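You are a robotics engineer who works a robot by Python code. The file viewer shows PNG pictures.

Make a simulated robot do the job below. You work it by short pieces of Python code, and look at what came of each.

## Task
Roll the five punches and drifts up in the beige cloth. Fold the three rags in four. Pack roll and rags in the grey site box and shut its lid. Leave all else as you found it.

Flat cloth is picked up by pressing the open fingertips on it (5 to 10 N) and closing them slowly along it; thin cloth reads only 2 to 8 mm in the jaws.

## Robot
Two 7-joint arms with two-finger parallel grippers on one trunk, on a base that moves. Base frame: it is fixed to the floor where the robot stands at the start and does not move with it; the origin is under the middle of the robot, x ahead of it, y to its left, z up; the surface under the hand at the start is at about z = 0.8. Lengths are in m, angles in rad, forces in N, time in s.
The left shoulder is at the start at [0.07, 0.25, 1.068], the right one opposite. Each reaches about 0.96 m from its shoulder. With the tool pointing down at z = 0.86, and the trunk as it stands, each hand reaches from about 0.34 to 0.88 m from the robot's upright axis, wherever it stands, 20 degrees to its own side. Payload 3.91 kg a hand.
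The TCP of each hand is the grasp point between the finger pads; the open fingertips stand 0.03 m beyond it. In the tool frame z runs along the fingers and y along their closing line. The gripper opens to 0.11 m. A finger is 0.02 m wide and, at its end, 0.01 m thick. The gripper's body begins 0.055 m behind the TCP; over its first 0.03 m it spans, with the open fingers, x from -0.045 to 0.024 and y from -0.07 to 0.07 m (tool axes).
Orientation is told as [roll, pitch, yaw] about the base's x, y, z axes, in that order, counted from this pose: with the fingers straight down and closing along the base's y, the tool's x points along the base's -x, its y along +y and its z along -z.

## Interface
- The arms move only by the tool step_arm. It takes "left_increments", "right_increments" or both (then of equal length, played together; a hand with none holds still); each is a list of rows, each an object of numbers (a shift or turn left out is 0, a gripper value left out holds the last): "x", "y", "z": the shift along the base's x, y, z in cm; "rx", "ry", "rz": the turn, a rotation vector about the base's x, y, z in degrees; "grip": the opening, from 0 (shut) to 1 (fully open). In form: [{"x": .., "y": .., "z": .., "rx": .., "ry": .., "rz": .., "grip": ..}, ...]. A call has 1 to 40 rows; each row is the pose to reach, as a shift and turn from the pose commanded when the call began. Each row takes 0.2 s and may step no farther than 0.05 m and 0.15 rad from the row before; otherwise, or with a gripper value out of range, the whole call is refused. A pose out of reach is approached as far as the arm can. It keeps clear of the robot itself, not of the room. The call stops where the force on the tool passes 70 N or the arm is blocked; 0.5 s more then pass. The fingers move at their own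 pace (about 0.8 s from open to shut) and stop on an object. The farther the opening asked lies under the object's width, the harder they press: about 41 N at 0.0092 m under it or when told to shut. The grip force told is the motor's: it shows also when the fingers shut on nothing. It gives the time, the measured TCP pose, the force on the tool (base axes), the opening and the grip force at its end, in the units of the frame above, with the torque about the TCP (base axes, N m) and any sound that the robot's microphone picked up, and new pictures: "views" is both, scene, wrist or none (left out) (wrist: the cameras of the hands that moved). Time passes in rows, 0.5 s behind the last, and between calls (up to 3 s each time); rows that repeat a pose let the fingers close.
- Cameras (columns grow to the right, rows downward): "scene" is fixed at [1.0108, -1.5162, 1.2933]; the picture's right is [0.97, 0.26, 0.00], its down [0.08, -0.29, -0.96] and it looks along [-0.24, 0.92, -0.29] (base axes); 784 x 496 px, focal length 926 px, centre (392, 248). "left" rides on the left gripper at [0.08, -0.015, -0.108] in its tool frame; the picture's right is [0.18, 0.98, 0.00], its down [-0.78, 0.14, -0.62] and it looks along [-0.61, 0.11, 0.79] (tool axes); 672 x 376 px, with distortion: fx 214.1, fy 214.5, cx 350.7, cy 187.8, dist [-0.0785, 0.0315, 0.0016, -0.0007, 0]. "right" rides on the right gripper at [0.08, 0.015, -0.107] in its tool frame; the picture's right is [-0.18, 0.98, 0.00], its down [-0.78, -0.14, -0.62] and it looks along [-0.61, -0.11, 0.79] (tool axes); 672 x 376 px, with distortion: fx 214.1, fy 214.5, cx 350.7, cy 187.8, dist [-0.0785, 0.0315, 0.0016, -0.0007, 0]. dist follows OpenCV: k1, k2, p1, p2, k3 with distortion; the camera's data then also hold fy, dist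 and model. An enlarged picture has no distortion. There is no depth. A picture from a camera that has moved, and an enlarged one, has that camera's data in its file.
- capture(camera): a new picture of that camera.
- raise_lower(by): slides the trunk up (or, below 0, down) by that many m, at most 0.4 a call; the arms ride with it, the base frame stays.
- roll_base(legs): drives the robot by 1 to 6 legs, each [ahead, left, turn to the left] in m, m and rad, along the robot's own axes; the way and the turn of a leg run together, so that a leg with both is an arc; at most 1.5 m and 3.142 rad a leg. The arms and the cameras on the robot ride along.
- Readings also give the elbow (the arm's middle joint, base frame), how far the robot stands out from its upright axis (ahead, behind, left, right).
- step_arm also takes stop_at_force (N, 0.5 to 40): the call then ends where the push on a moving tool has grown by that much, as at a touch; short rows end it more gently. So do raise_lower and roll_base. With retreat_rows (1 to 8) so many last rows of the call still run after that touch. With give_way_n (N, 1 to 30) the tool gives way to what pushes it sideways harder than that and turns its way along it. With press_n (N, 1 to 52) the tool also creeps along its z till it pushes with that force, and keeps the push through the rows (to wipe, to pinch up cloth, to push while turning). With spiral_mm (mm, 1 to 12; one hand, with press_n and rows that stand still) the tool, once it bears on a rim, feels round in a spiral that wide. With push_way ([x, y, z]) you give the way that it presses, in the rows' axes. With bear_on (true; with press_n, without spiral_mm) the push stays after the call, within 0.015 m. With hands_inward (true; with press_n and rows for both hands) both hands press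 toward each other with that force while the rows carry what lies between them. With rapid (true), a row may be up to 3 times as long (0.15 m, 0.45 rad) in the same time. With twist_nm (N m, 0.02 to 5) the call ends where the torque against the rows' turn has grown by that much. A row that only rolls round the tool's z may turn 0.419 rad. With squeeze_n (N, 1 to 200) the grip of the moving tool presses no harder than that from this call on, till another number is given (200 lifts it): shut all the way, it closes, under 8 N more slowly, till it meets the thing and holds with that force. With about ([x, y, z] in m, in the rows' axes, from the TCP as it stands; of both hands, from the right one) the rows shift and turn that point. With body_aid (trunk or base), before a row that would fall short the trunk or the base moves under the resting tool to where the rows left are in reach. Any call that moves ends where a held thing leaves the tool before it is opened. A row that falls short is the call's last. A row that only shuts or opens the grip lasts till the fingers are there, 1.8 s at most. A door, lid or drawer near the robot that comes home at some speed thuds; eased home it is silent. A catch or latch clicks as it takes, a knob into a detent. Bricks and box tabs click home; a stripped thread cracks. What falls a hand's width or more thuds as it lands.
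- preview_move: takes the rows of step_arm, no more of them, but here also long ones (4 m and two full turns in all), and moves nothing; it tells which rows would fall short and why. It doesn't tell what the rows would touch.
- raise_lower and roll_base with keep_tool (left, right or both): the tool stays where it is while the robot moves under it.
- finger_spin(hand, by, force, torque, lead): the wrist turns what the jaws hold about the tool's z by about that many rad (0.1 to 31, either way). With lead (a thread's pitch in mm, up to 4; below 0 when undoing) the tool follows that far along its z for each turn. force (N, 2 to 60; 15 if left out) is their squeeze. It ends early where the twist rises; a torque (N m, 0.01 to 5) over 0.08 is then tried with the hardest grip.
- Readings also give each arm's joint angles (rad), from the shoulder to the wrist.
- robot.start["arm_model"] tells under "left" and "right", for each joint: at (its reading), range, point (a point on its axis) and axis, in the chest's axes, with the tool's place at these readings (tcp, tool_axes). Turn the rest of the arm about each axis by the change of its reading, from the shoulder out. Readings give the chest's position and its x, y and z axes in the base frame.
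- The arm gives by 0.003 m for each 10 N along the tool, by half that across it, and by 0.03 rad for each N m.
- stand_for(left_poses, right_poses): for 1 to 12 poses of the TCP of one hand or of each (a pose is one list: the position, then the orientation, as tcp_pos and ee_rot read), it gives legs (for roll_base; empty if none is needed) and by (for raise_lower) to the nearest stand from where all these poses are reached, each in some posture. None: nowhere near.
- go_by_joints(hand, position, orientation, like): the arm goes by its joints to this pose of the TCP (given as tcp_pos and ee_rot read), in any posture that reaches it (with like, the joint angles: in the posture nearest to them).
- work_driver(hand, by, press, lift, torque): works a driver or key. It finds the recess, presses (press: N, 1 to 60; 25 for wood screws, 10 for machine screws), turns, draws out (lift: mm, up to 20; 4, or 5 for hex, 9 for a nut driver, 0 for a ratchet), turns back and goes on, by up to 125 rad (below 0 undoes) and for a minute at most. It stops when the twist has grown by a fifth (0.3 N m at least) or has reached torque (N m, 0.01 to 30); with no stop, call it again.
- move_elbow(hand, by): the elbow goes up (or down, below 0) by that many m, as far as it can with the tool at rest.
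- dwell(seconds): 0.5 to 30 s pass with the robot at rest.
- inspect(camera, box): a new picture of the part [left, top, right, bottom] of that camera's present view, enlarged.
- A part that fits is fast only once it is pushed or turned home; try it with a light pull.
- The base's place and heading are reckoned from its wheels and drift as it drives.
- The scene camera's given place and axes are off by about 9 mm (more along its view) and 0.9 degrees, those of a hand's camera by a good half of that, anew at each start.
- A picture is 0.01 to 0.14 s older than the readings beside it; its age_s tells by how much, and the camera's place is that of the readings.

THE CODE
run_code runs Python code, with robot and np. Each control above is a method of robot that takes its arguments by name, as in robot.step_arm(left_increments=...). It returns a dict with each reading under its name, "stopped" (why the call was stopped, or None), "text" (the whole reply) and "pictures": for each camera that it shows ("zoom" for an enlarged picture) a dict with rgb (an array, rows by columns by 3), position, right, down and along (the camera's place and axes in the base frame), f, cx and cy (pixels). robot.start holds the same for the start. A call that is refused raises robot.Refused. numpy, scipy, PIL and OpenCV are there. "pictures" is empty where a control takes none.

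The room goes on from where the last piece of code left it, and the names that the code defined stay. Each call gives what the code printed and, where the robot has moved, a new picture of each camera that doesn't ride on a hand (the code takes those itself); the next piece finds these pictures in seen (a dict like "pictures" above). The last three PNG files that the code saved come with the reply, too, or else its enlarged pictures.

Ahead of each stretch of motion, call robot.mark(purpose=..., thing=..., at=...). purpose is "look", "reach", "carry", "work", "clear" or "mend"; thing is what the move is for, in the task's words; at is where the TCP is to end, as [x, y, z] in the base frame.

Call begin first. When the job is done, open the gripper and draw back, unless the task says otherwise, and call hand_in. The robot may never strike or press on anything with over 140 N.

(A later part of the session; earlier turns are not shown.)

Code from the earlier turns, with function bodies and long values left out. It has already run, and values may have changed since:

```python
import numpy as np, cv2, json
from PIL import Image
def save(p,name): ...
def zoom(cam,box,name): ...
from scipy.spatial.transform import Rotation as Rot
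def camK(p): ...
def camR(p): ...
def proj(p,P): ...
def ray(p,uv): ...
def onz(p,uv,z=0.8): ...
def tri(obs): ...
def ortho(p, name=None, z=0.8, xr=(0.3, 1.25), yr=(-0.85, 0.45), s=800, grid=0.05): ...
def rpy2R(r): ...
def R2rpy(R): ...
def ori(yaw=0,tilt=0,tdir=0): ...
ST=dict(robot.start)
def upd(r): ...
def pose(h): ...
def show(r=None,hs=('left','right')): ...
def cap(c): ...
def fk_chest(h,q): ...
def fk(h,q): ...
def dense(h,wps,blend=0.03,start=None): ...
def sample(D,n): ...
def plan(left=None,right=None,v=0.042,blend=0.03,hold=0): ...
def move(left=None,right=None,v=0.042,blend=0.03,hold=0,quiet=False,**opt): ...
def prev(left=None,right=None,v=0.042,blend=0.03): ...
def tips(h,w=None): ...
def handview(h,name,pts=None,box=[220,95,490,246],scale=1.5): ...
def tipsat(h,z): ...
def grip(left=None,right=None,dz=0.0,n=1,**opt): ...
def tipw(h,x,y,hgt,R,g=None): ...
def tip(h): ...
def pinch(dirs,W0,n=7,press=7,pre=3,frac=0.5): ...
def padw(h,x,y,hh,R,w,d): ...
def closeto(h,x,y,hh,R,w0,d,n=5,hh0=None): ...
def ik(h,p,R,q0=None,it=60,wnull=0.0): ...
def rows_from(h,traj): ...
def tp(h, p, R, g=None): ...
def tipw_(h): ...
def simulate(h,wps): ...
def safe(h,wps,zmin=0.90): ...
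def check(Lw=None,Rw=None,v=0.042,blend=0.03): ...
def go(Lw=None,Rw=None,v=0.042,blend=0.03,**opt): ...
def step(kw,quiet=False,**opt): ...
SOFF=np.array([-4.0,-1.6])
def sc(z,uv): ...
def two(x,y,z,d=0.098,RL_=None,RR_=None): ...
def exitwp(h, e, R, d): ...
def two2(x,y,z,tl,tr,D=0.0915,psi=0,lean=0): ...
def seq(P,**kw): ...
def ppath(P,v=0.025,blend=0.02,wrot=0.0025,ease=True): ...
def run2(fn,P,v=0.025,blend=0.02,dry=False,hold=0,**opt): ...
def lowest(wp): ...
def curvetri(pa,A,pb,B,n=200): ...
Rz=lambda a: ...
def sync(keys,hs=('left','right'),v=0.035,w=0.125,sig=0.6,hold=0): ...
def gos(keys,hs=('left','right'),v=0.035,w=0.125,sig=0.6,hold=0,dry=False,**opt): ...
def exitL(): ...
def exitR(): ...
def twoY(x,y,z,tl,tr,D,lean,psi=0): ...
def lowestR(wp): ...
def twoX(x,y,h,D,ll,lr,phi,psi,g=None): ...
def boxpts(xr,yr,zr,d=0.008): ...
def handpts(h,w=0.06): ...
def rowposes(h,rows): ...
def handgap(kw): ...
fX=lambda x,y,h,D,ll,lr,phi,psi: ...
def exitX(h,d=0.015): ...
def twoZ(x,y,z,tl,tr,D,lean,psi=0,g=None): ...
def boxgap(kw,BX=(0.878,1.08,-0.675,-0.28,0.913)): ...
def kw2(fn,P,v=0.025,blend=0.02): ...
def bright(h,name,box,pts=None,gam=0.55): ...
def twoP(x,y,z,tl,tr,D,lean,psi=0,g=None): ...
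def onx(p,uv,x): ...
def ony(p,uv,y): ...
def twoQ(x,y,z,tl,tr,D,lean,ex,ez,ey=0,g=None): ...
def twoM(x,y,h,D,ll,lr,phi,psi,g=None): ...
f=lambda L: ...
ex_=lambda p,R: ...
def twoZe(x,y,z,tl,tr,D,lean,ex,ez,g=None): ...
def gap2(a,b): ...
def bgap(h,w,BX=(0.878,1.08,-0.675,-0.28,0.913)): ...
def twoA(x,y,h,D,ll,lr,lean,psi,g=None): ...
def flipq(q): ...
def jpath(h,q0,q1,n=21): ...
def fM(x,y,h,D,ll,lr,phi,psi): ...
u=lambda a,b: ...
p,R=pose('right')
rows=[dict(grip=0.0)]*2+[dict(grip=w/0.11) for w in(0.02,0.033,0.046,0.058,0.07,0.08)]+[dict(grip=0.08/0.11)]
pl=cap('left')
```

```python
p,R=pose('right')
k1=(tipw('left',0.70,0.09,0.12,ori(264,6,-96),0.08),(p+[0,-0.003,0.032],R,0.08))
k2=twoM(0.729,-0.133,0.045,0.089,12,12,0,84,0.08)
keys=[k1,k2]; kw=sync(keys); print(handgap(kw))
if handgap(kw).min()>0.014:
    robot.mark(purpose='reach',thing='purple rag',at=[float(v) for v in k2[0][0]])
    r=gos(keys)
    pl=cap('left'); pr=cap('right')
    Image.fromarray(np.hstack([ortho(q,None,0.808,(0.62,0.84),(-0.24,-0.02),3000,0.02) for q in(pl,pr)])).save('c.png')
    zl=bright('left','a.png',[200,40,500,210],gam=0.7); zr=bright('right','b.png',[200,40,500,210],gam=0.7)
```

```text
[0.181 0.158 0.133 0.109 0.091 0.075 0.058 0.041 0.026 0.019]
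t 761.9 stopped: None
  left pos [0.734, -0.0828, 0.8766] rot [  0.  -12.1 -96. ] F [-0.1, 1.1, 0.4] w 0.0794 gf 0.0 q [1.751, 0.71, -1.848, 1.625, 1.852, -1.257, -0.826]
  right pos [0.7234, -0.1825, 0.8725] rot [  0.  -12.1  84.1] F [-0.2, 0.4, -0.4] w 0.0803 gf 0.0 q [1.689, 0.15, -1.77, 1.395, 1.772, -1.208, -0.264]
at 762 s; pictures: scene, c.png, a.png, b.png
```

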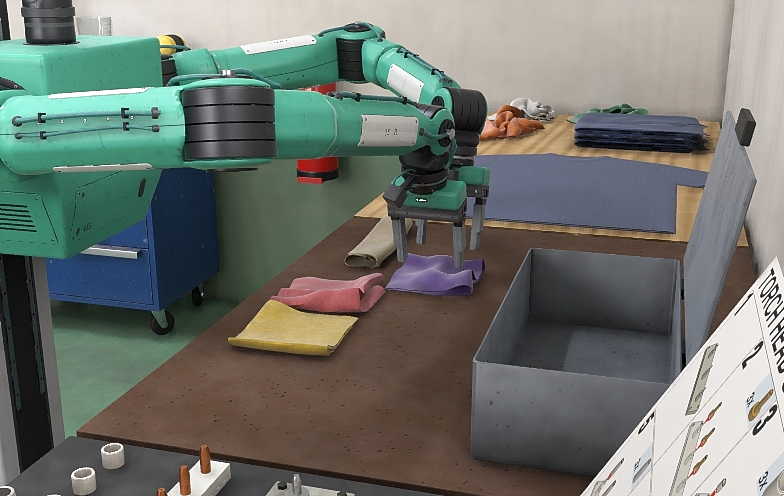

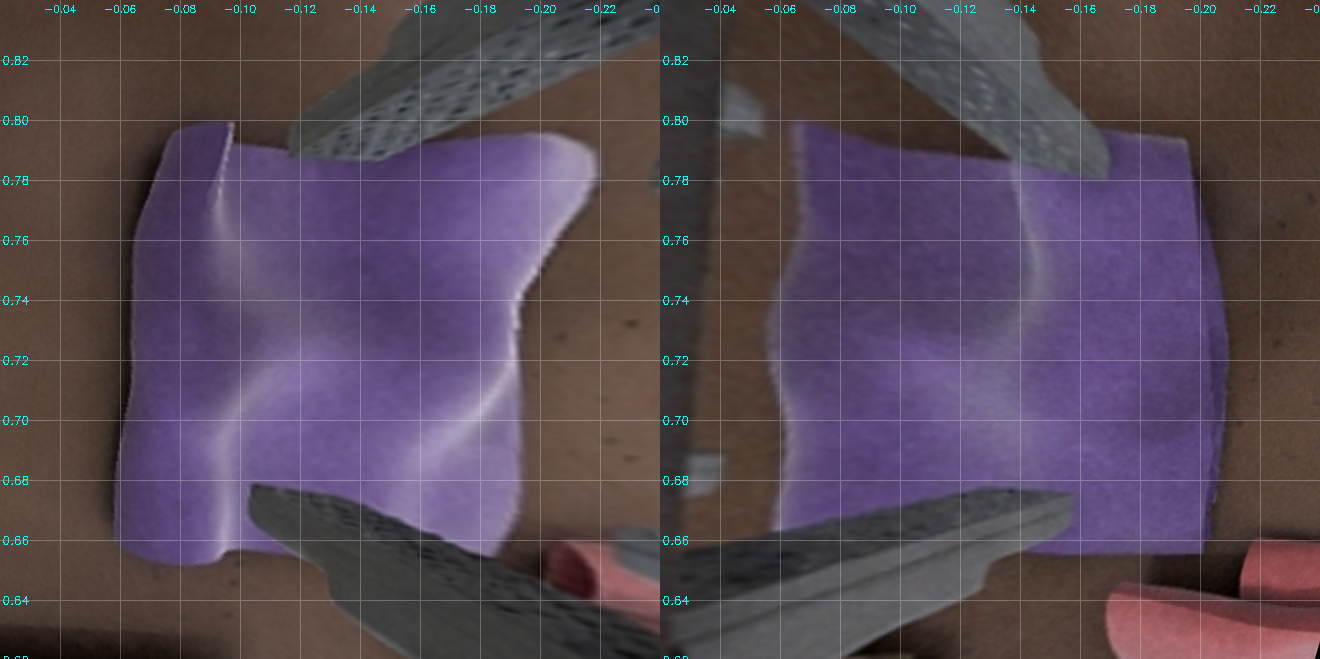

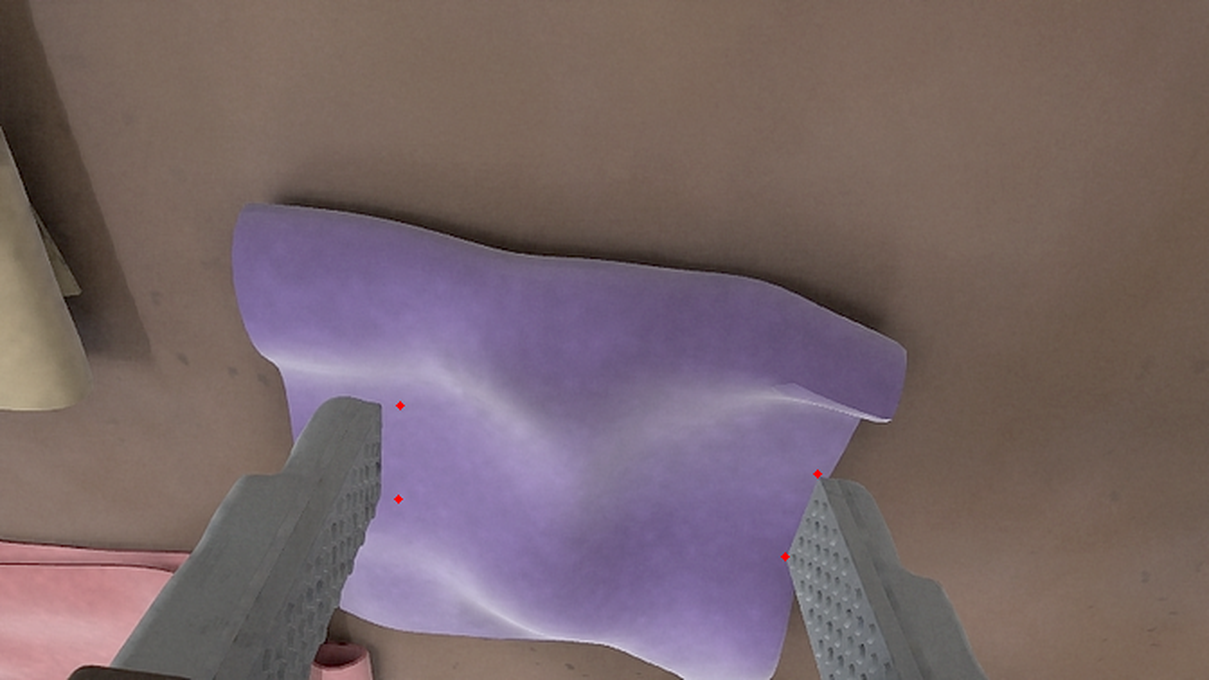

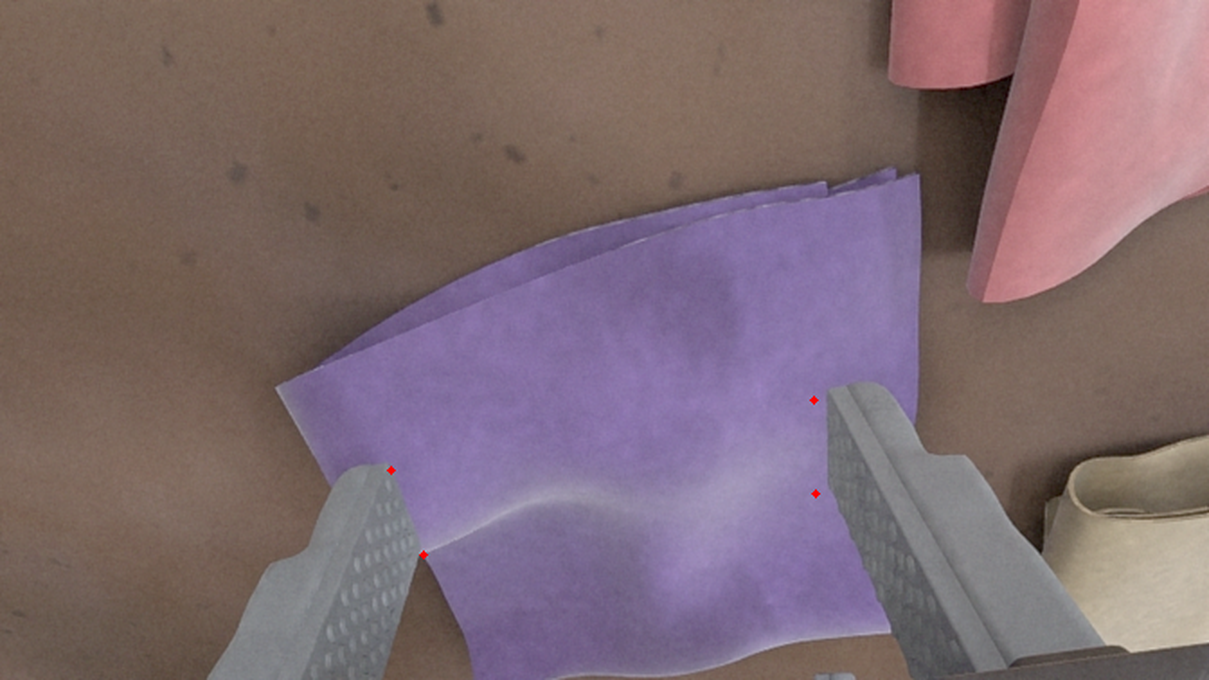

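```python
a,b=twoM(0.7245,-0.136,0.011,0.086,13,13,0,86,0.08); print(gap2(a,b))
robot.mark(purpose='reach',thing='purple rag',at=[float(v) for v in a[0]])
r=gos([(a,b)],v=0.018)
z0=zoom('scene',[370,215,510,305],'a.png')
r=pinch({'left':(1,0),'right':(1,0)},0.08,n=5,press=7,pre=2,frac=0)
zl=bright('left','a.png',[200,40,500,210],gam=0.7); zr=bright('right','b.png',[200,40,500,210],gam=0.7); z=zoom('scene',[370,215,510,305],'c.png')
```

```text
0.02
t 763.1 stopped: None
  left pos [0.7281, -0.0866, 0.8421] rot [  0.  -12.9 -93.9] F [0.0, 0.9, 0.6] w 0.0794 gf 0.1 q [1.695, 0.716, -1.859, 1.646, 1.806, -1.192, -0.773]
  right pos [0.7212, -0.1859, 0.8383] rot [  0.  -13.1  85.7] F [0.0, 0.5, -0.5] w 0.0803 gf 0.1 q [1.634, 0.162, -1.782, 1.405, 1.728, -1.161, -0.288]
t 772.1 stopped: None
  left pos [0.7281, -0.0884, 0.8389] rot [ -0.2 -13.  -93.9] F [-0.5, 0.4, 6.1] w 0.0081 gf 34.6 q [1.679, 0.712, -1.848, 1.637, 1.803, -1.196, -0.778]
  right pos [0.7202, -0.184, 0.8328] rot [ -0.2 -13.4  85.8] F [0.0, 1.0, 7.6] w 0.009 gf 4.3 q [1.618, 0.161, -1.78, 1.401, 1.714, -1.154, -0.29]
at 772 s; pictures: scene, a.png, b.png, c.png
```

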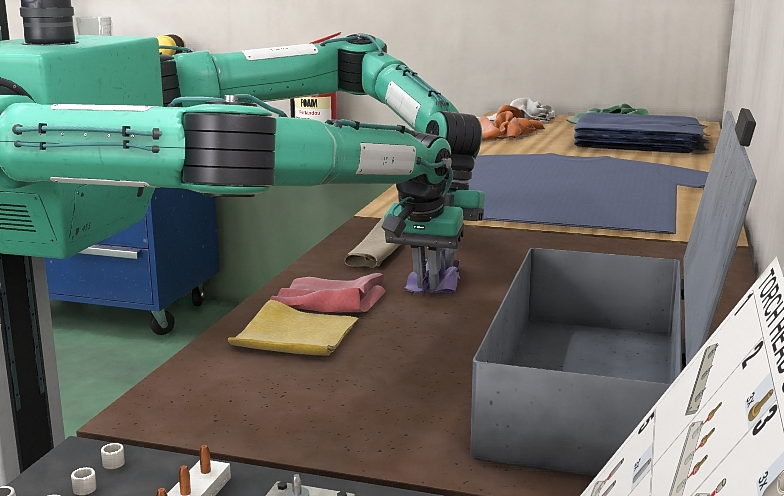

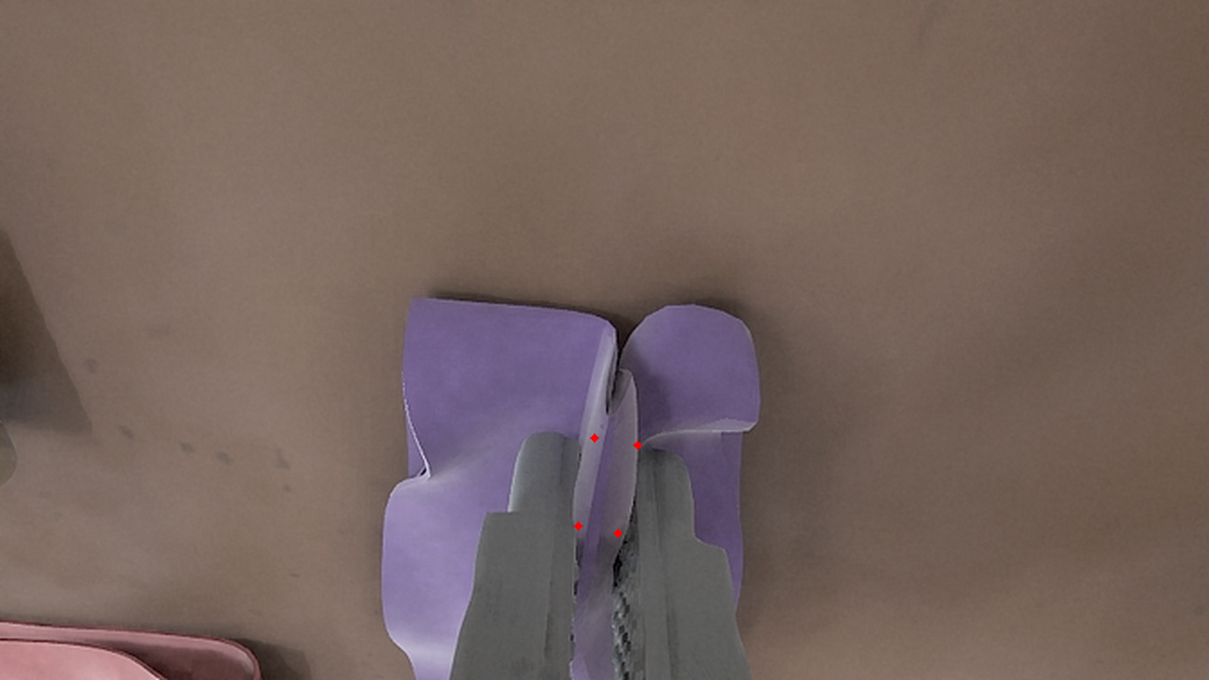

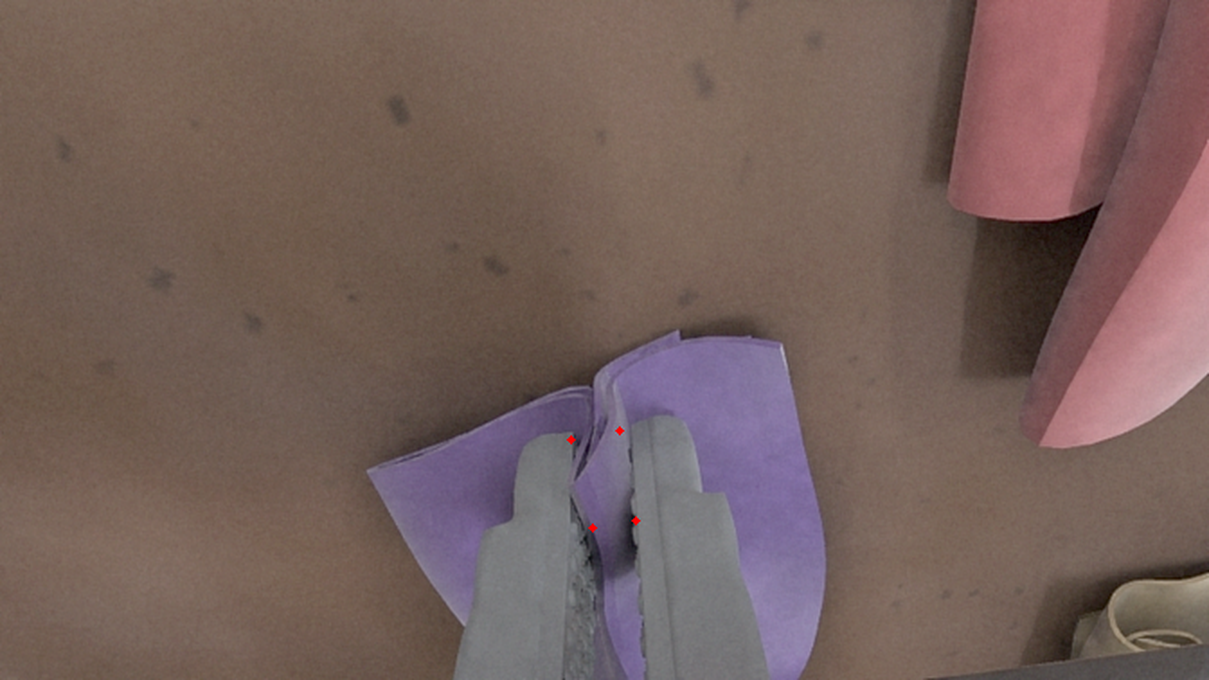

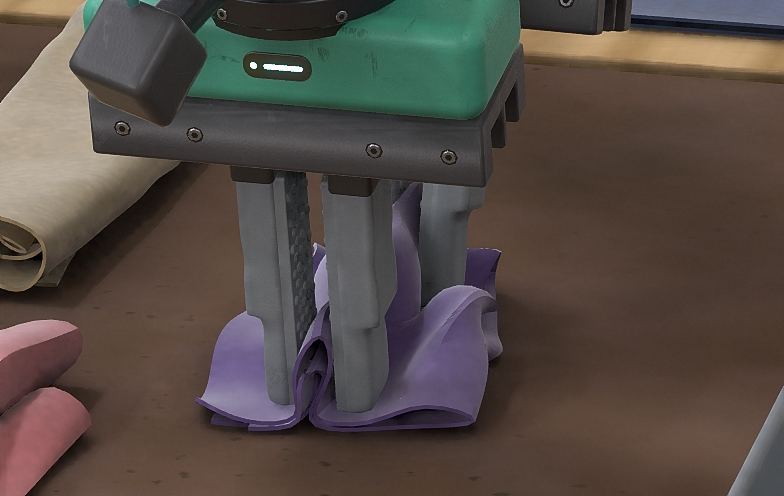

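```python
def grab2():
    """rigid two-hand frame from the present poses: returns fn(x,y,z,lean,dpsi) and its start row"""
    A=pose('left'); B=pose('right'); c=(tipw_('left')+tipw_('right'))/2
    def fn(x,y,z,lean,dpsi):
        Z=Rot.from_euler('y',-lean,degrees=True).as_matrix()@Rz(dpsi); o=np.array([x,y,z])
        return tuple((o+Z@(p-c),Z@R,0.0) for p,R in(A,B))
    return fn,(c[0],c[1],c[2],0,0)
fS,S0=grab2(); print(S0)
P=[S0,(S0[0],S0[1],S0[2]+0.055,0,0)]
robot.mark(purpose='carry',thing='purple rag',at=[float(v) for v in fS(*P[-1])[0][0]])
r=run2(fS,P,v=0.016); Plast=P[-1]
zl=bright('left','a.png',[200,40,500,210],gam=0.7); zr=bright('right','b.png',[200,40,500,210],gam=0.7); z=zoom('scene',[370,205,510,295],'c.png')
```

```text
(np.float64(0.7241579214855749), np.float64(-0.13609831264766514), np.float64(0.8066437929355582), 0, 0)
t 773.7 stopped: None
  left pos [0.7284, -0.0877, 0.8908] rot [ -0.3 -13.1 -93.9] F [-0.2, 0.9, 0.2] w 0.0077 gf 34.4 q [1.758, 0.721, -1.82, 1.648, 1.861, -1.271, -0.771]
  right pos [0.7211, -0.1834, 0.8845] rot [ -0.1 -13.3  85.8] F [-0.2, 0.6, -0.4] w 0.0056 gf 34.7 q [1.689, 0.166, -1.738, 1.41, 1.772, -1.218, -0.29]
at 774 s; pictures: scene, a.png, b.png, c.png
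```

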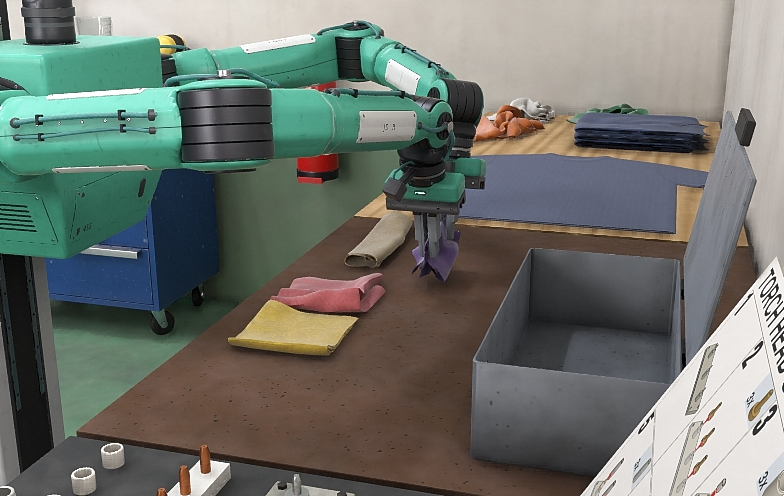

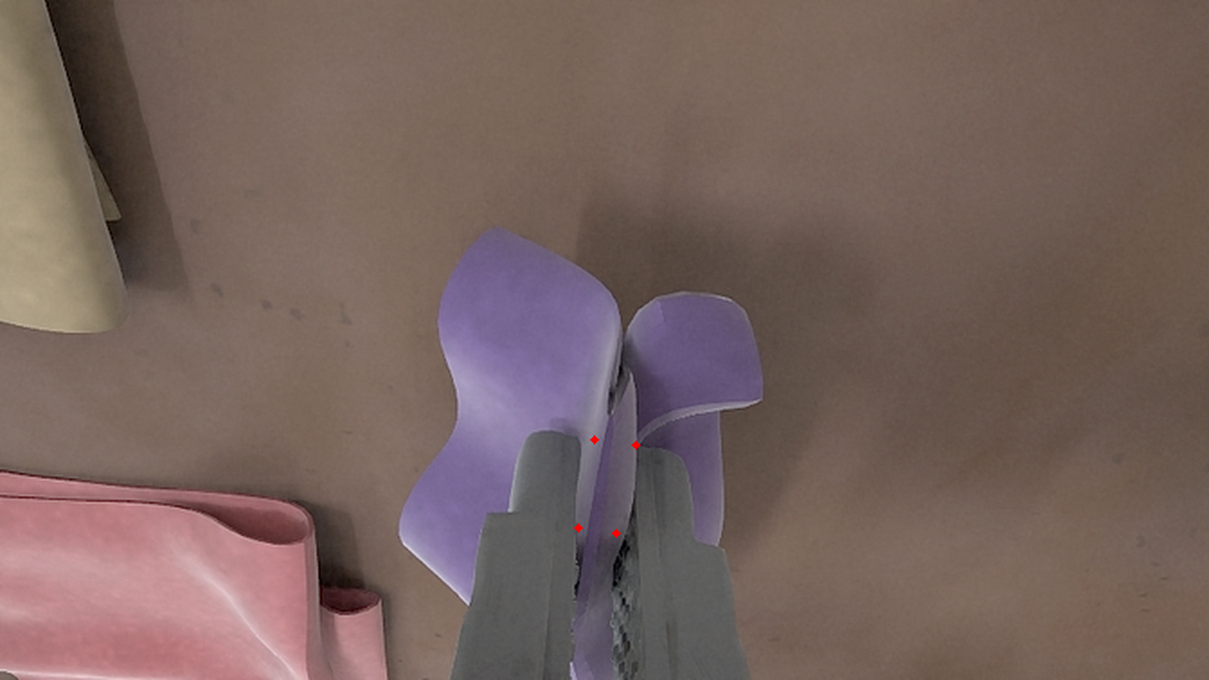

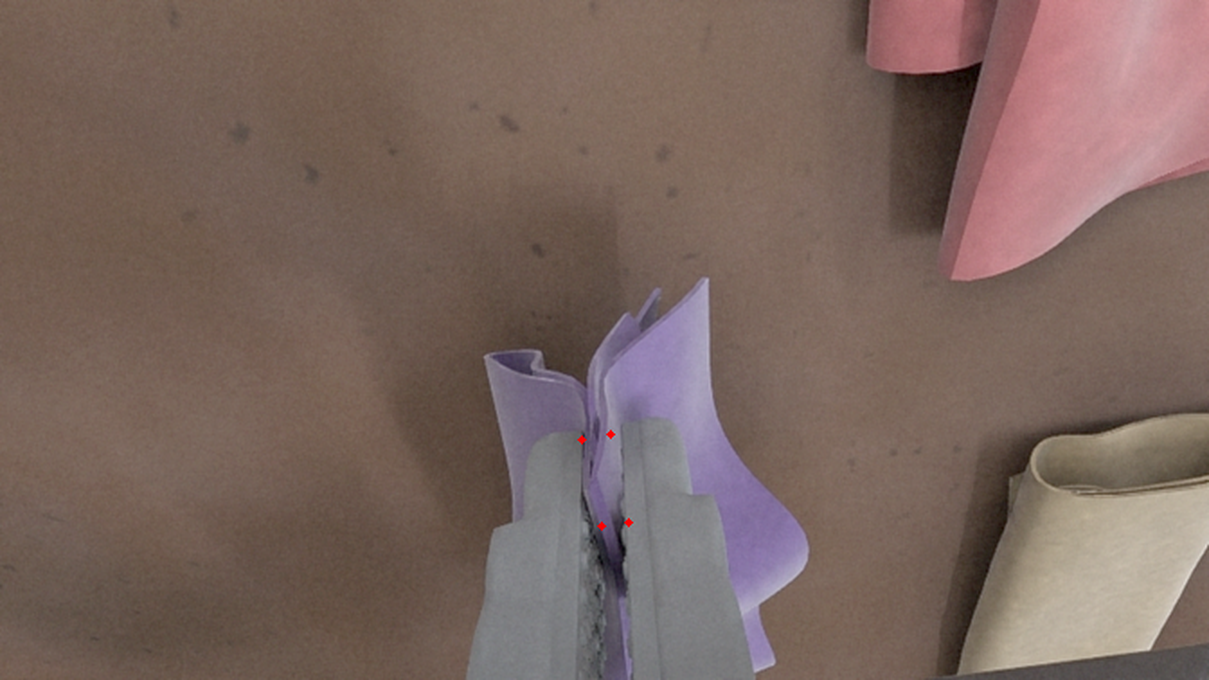

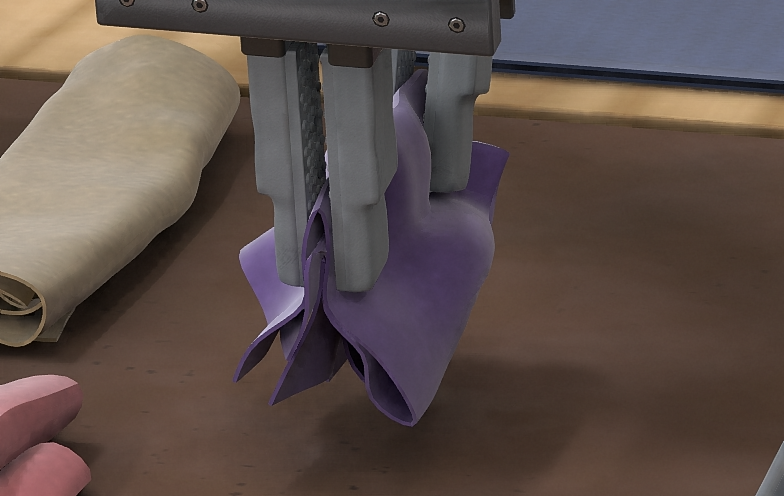

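```python
import inspect as _i
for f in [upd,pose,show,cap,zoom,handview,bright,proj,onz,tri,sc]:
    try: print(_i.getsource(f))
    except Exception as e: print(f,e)
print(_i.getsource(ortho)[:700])
s=cap('scene'); Image.fromarray(s['rgb']).resize((1568,992),Image.LANCZOS).save('s.png')
pl=cap('left'); pr=cap('right')
Image.fromarray(np.vstack([pl['rgb'],pr['rgb']])).resize((1210,1354),Image.LANCZOS).save('h.png')
print(ST['text'])
```

```text
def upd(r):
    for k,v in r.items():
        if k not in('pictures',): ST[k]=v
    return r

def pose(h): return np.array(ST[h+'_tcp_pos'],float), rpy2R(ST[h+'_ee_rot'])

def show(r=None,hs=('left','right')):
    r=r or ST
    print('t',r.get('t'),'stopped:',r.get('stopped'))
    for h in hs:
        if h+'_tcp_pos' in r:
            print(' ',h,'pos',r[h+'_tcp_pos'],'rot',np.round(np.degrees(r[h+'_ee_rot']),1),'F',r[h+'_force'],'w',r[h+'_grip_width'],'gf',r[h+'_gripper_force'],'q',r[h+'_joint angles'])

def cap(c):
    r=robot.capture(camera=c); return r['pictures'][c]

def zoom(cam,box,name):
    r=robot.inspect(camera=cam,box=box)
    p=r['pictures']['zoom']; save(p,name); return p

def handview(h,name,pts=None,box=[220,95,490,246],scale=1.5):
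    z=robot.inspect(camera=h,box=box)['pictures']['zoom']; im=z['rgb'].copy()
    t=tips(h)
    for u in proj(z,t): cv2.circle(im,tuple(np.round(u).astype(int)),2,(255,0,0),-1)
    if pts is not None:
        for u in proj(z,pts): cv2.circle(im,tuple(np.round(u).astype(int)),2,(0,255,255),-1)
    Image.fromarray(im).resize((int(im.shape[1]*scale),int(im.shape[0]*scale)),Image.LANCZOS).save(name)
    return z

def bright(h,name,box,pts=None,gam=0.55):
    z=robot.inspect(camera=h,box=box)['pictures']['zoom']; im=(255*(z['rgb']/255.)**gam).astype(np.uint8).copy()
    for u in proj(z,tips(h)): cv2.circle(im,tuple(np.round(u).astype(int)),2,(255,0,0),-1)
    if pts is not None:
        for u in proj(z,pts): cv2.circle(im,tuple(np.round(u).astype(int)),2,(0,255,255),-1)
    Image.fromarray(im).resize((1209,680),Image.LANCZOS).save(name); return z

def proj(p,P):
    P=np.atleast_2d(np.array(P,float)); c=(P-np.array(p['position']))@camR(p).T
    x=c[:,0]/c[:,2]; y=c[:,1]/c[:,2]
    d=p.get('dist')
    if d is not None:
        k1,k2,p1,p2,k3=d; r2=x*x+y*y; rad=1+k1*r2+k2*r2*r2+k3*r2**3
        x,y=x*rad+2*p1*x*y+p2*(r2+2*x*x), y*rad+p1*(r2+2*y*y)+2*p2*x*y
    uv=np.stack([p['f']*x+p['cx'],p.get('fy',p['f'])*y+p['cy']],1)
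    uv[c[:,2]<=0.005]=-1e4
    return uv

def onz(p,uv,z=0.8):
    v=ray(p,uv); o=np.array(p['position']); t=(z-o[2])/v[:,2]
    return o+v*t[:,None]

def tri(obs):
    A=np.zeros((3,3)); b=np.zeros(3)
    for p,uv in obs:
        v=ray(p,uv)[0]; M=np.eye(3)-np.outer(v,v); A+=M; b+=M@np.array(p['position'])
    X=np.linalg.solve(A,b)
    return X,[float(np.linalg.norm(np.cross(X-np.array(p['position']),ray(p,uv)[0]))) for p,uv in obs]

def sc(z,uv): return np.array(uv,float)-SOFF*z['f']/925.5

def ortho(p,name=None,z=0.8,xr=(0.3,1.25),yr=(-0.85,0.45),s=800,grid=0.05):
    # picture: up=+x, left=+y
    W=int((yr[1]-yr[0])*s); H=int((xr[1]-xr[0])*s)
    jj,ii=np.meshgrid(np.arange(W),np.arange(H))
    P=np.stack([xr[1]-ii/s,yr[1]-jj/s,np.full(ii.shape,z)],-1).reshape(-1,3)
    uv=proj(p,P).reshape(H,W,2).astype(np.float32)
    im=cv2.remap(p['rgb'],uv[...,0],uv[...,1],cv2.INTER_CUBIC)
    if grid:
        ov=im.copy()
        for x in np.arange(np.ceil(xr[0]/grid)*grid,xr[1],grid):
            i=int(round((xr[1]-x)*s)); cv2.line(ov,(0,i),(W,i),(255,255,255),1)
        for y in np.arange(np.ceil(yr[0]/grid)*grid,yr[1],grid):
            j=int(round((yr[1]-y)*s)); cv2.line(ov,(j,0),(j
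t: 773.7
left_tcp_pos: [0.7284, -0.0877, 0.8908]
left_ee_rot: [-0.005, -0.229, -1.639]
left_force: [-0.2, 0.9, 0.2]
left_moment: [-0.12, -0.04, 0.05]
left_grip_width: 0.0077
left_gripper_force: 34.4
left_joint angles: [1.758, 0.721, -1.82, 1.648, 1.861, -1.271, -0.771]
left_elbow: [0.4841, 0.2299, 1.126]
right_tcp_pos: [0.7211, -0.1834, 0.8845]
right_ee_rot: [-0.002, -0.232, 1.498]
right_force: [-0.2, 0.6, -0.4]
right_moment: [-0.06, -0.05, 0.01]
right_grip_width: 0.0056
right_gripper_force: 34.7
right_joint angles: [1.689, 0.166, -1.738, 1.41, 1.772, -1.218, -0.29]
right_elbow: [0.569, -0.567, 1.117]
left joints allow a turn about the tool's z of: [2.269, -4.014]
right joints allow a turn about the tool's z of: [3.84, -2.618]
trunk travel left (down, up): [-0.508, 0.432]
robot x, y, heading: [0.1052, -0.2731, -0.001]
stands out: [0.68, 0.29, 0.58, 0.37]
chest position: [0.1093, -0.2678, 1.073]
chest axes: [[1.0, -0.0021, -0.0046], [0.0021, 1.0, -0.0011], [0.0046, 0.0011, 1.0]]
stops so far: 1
at 774 s; pictures: s.png, h.png
```

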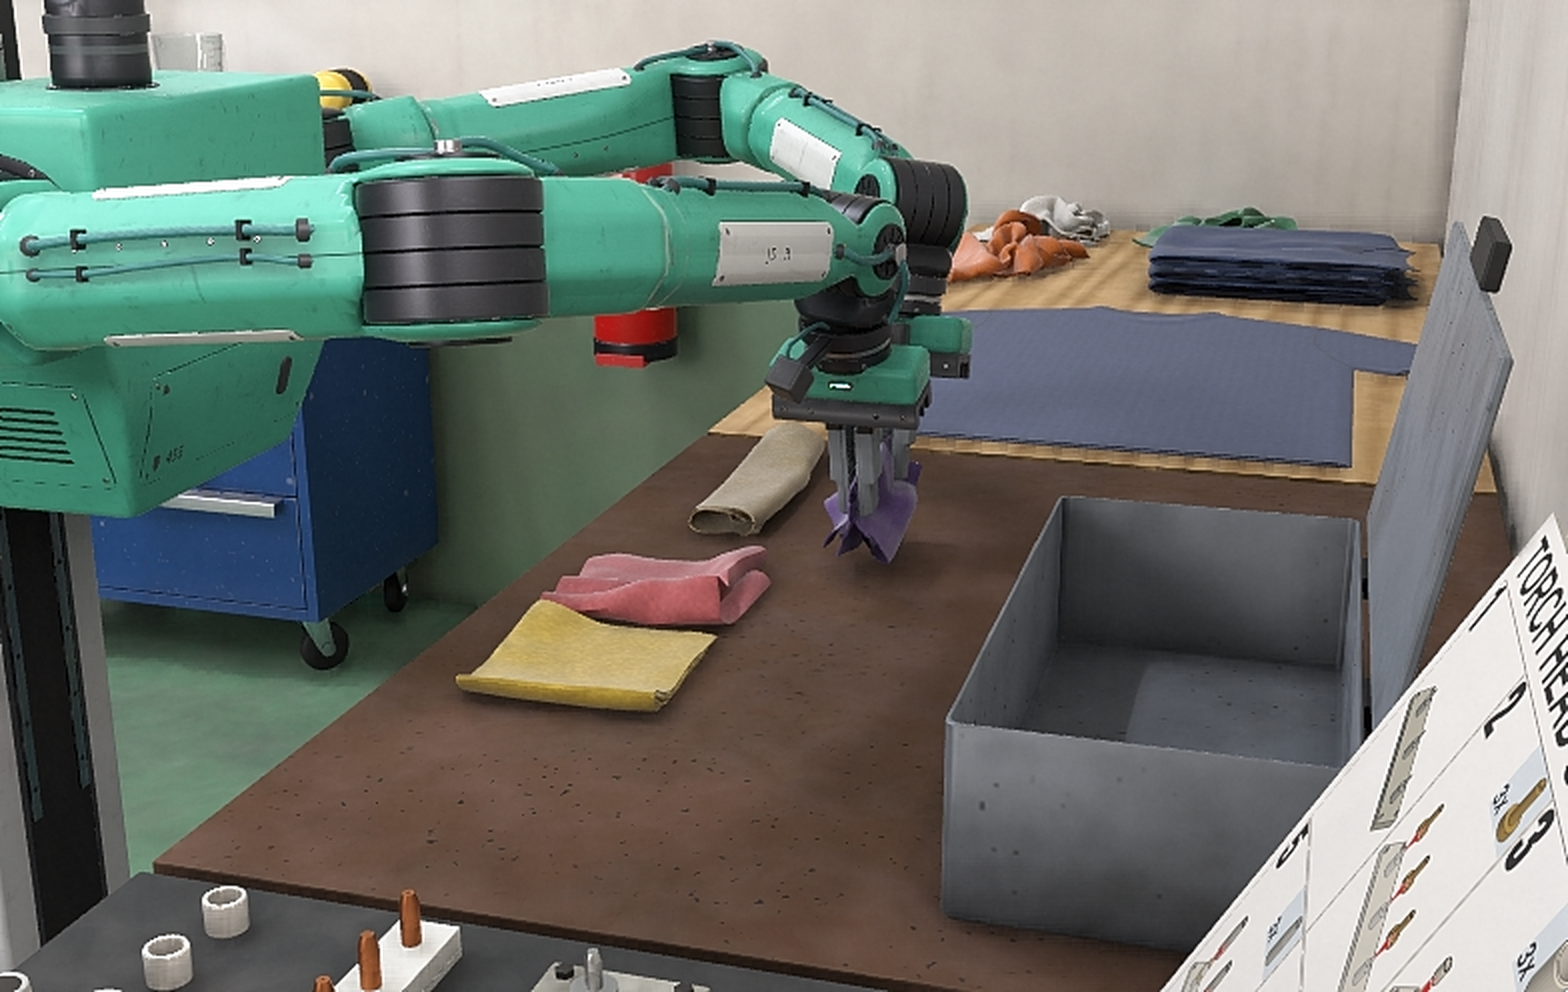

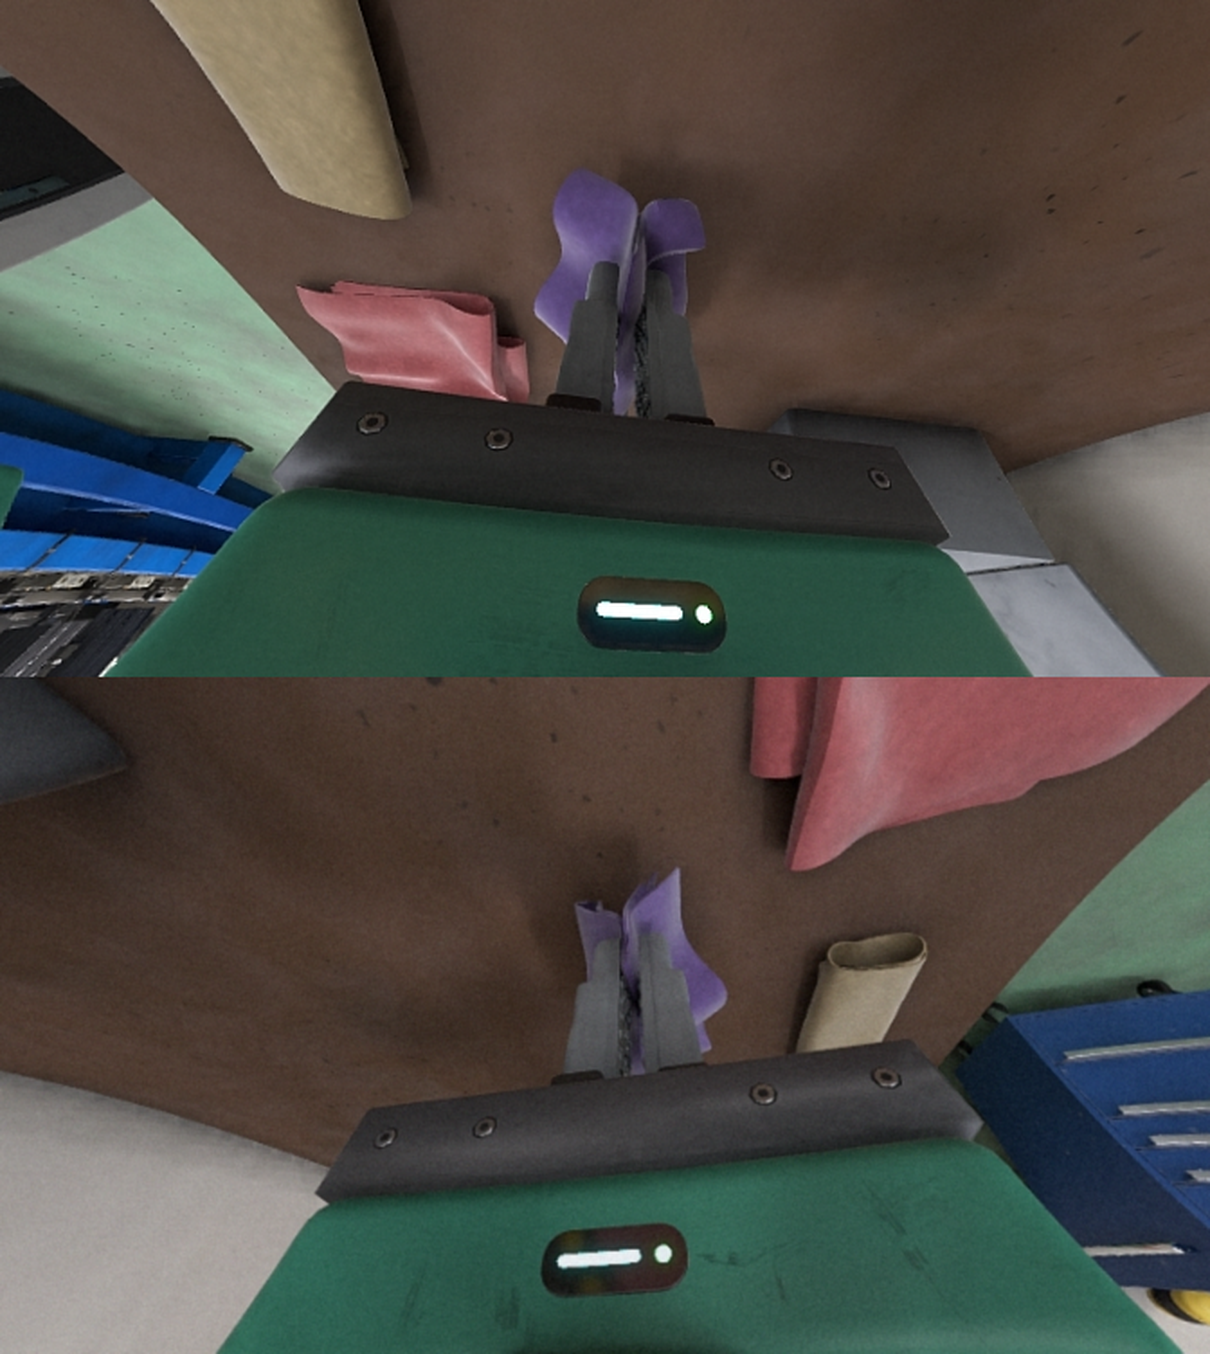

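```python
z=zoom('scene',[360,130,520,290],'z1.png'); print(z['rgb'].shape)
z2=zoom('scene',[450,90,784,496],'z2.png'); print(z2['rgb'].shape,SOFF)
```

```text
(496, 784, 3)
(496, 784, 3) [-4.  -1.6]
at 774 s; pictures: z1.png, z2.png
```

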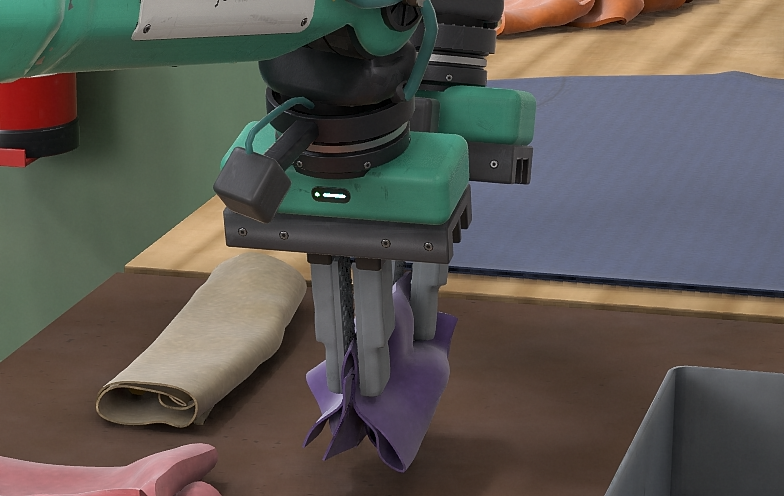

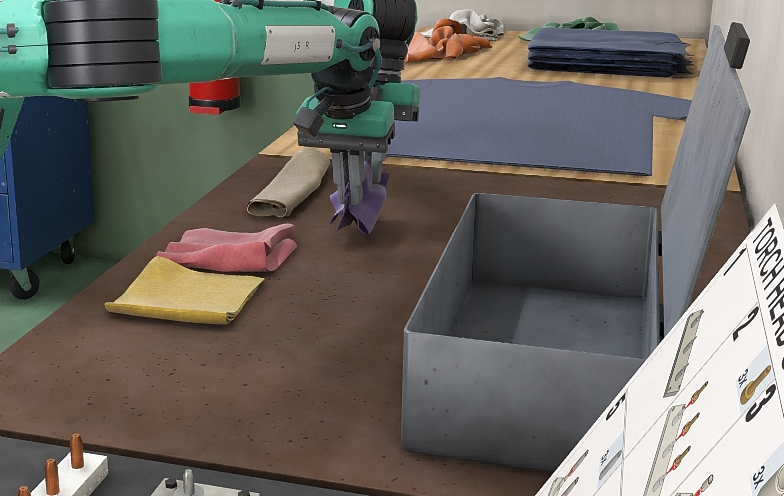

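```python
print(tipw_('left'),tipw_('right'))
def fB(x,y,h,ll,lr,phi,psi,g=0.0,D=0.086): return twoM(x,y,h,D,ll,lr,phi,psi,g)
P0=(0.7242,-0.1361,0.0615,13,13,0,86)
w=fB(*P0)
for i,h in enumerate(('left','right')):
    p,R=pose(h); print(h,np.round(w[i][0]-p,4),np.round(np.degrees(Rot.from_matrix(w[i][1]@R.T).as_rotvec()),1))
P=[P0,(0.73,-0.137,0.13,11,15,0,86),(0.78,-0.145,0.18,8,18,1,87),(0.87,-0.17,0.185,4,22,4,87)]
kw=kw2(fB,P,v=0.03); print(handgap(kw),boxgap(kw))
run2(fB,P,v=0.03,dry=True)
# final pose check with the base ahead: shift the target back by the planned drive
w=fB(0.982-0.08,-0.37+0.204,0.006,4,22,3,87)
print([safe(h,[w[i]]) for i,h in enumerate(('left','right'))],gap2(*w))
for i,h in enumerate(('left','right')):
    X=handpts(h,0.02)@w[i][1].T+w[i][0]+np.array([0.08,-0.204,0]); lo=X[X[:,2]<0.92]; print(h,lo.min(0).round(3),lo.max(0).round(3), 'cam min z',X[X[:,1]>-0.29][:,2].min().round(3) if h=='left' else '')
```

```text
[ 0.7278 -0.0945  0.8616] [ 0.7217 -0.1765  0.8553]
left [-0.0007  0.0012  0.002 ] [ 0.1 -0.3 -0. ]
right [-0.0004 -0.0023  0.0044] [-0.3  0.1  0.2]
[0.02  0.02  0.019 0.019 0.02  0.02  0.02  0.021 0.021 0.021] [np.float64(0.161), np.float64(0.088)]
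10 rows every row is in reach (True, np.float64(1.126)) (True, np.float64(1.116))
[(True, np.float64(1.083), array([ 1.61,  0.25, -1.85,  0.8 ,  1.82, -1.33, -1.1 ]), 0.0001), (True, np.float64(1.043), array([ 1.5 , -0.03, -1.63,  0.59,  1.87, -1.21, -0.98]), 0.0)] 0.021
left [ 0.908 -0.376  0.806] [ 1.051 -0.291  0.92 ] cam min z 0.926
right [ 0.9   -0.579  0.799] [ 1.044 -0.394  0.92 ] cam min z
at 774 s; pictures: scene
```

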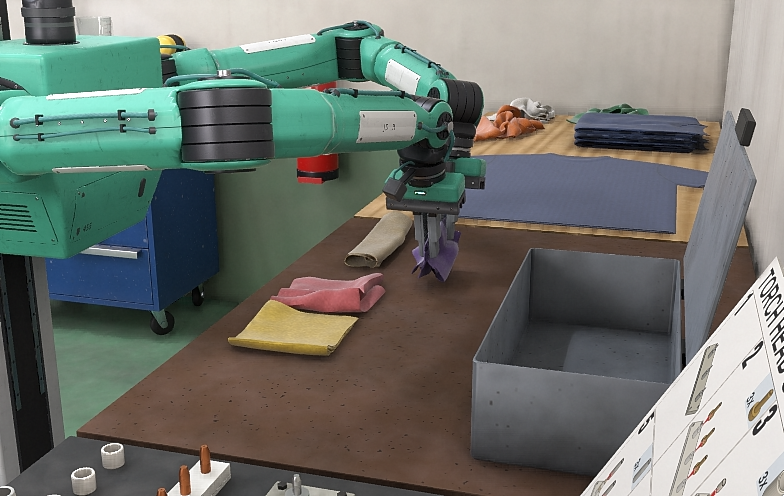

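```python
def fB(x,y,h,ll,lr,phi,psi,g=0.0,D=0.0835): return twoM(x,y,h,D,ll,lr,phi,psi,g)
P0=(0.7245,-0.1355,0.058,13,13,0,86)
P=[P0,(0.735,-0.137,0.125,11,15,0,86),(0.78,-0.145,0.175,8,18,0,87),(0.875,-0.168,0.185,4,22,1,87)]
robot.mark(purpose='carry',thing='purple rag',at=[0.955,-0.37,1.01])
r=run2(fB,P,v=0.03)
if r is not None and not r['stopped']:
    r=upd(robot.roll_base(legs=[[0.075,-0.203,0.0]])); show(r); print(r['robot x, y, heading'])
pl=cap('left'); pr=cap('right')
Image.fromarray(np.vstack([pl['rgb'],pr['rgb']])).resize((1210,1354),Image.LANCZOS).save('h.png')
```

```text
t 777.0 stopped: None
  left pos [0.8764, -0.1245, 1.0162] rot [  1.1  -3.9 -93.3] F [-0.3, 0.4, 0.8] w 0.0077 gf 34.2 q [1.854, 0.293, -1.78, 0.897, 1.904, -1.587, -1.037]
  right pos [0.8712, -0.2214, 1.0107] rot [ -1.  -21.8  87.2] F [0.2, 0.8, -1.2] w 0.0056 gf 34.9 q [1.738, 0.045, -1.564, 0.757, 1.936, -1.419, -0.805]
t 779.1 stopped: None
  left pos [0.9535, -0.3311, 1.0161] rot [  1.1  -3.9 -93.1] F [-0.2, 0.0, 1.1] w 0.0077 gf 33.6 q [1.852, 0.291, -1.78, 0.895, 1.904, -1.588, -1.038]
  right pos [0.9484, -0.4284, 1.0109] rot [ -1.  -21.9  87.3] F [0.4, 1.1, -1.2] w 0.0056 gf 34.6 q [1.738, 0.045, -1.564, 0.756, 1.936, -1.421, -0.806]
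[0.1799, -0.4771, 0.002]
at 779 s; pictures: scene, h.png
```

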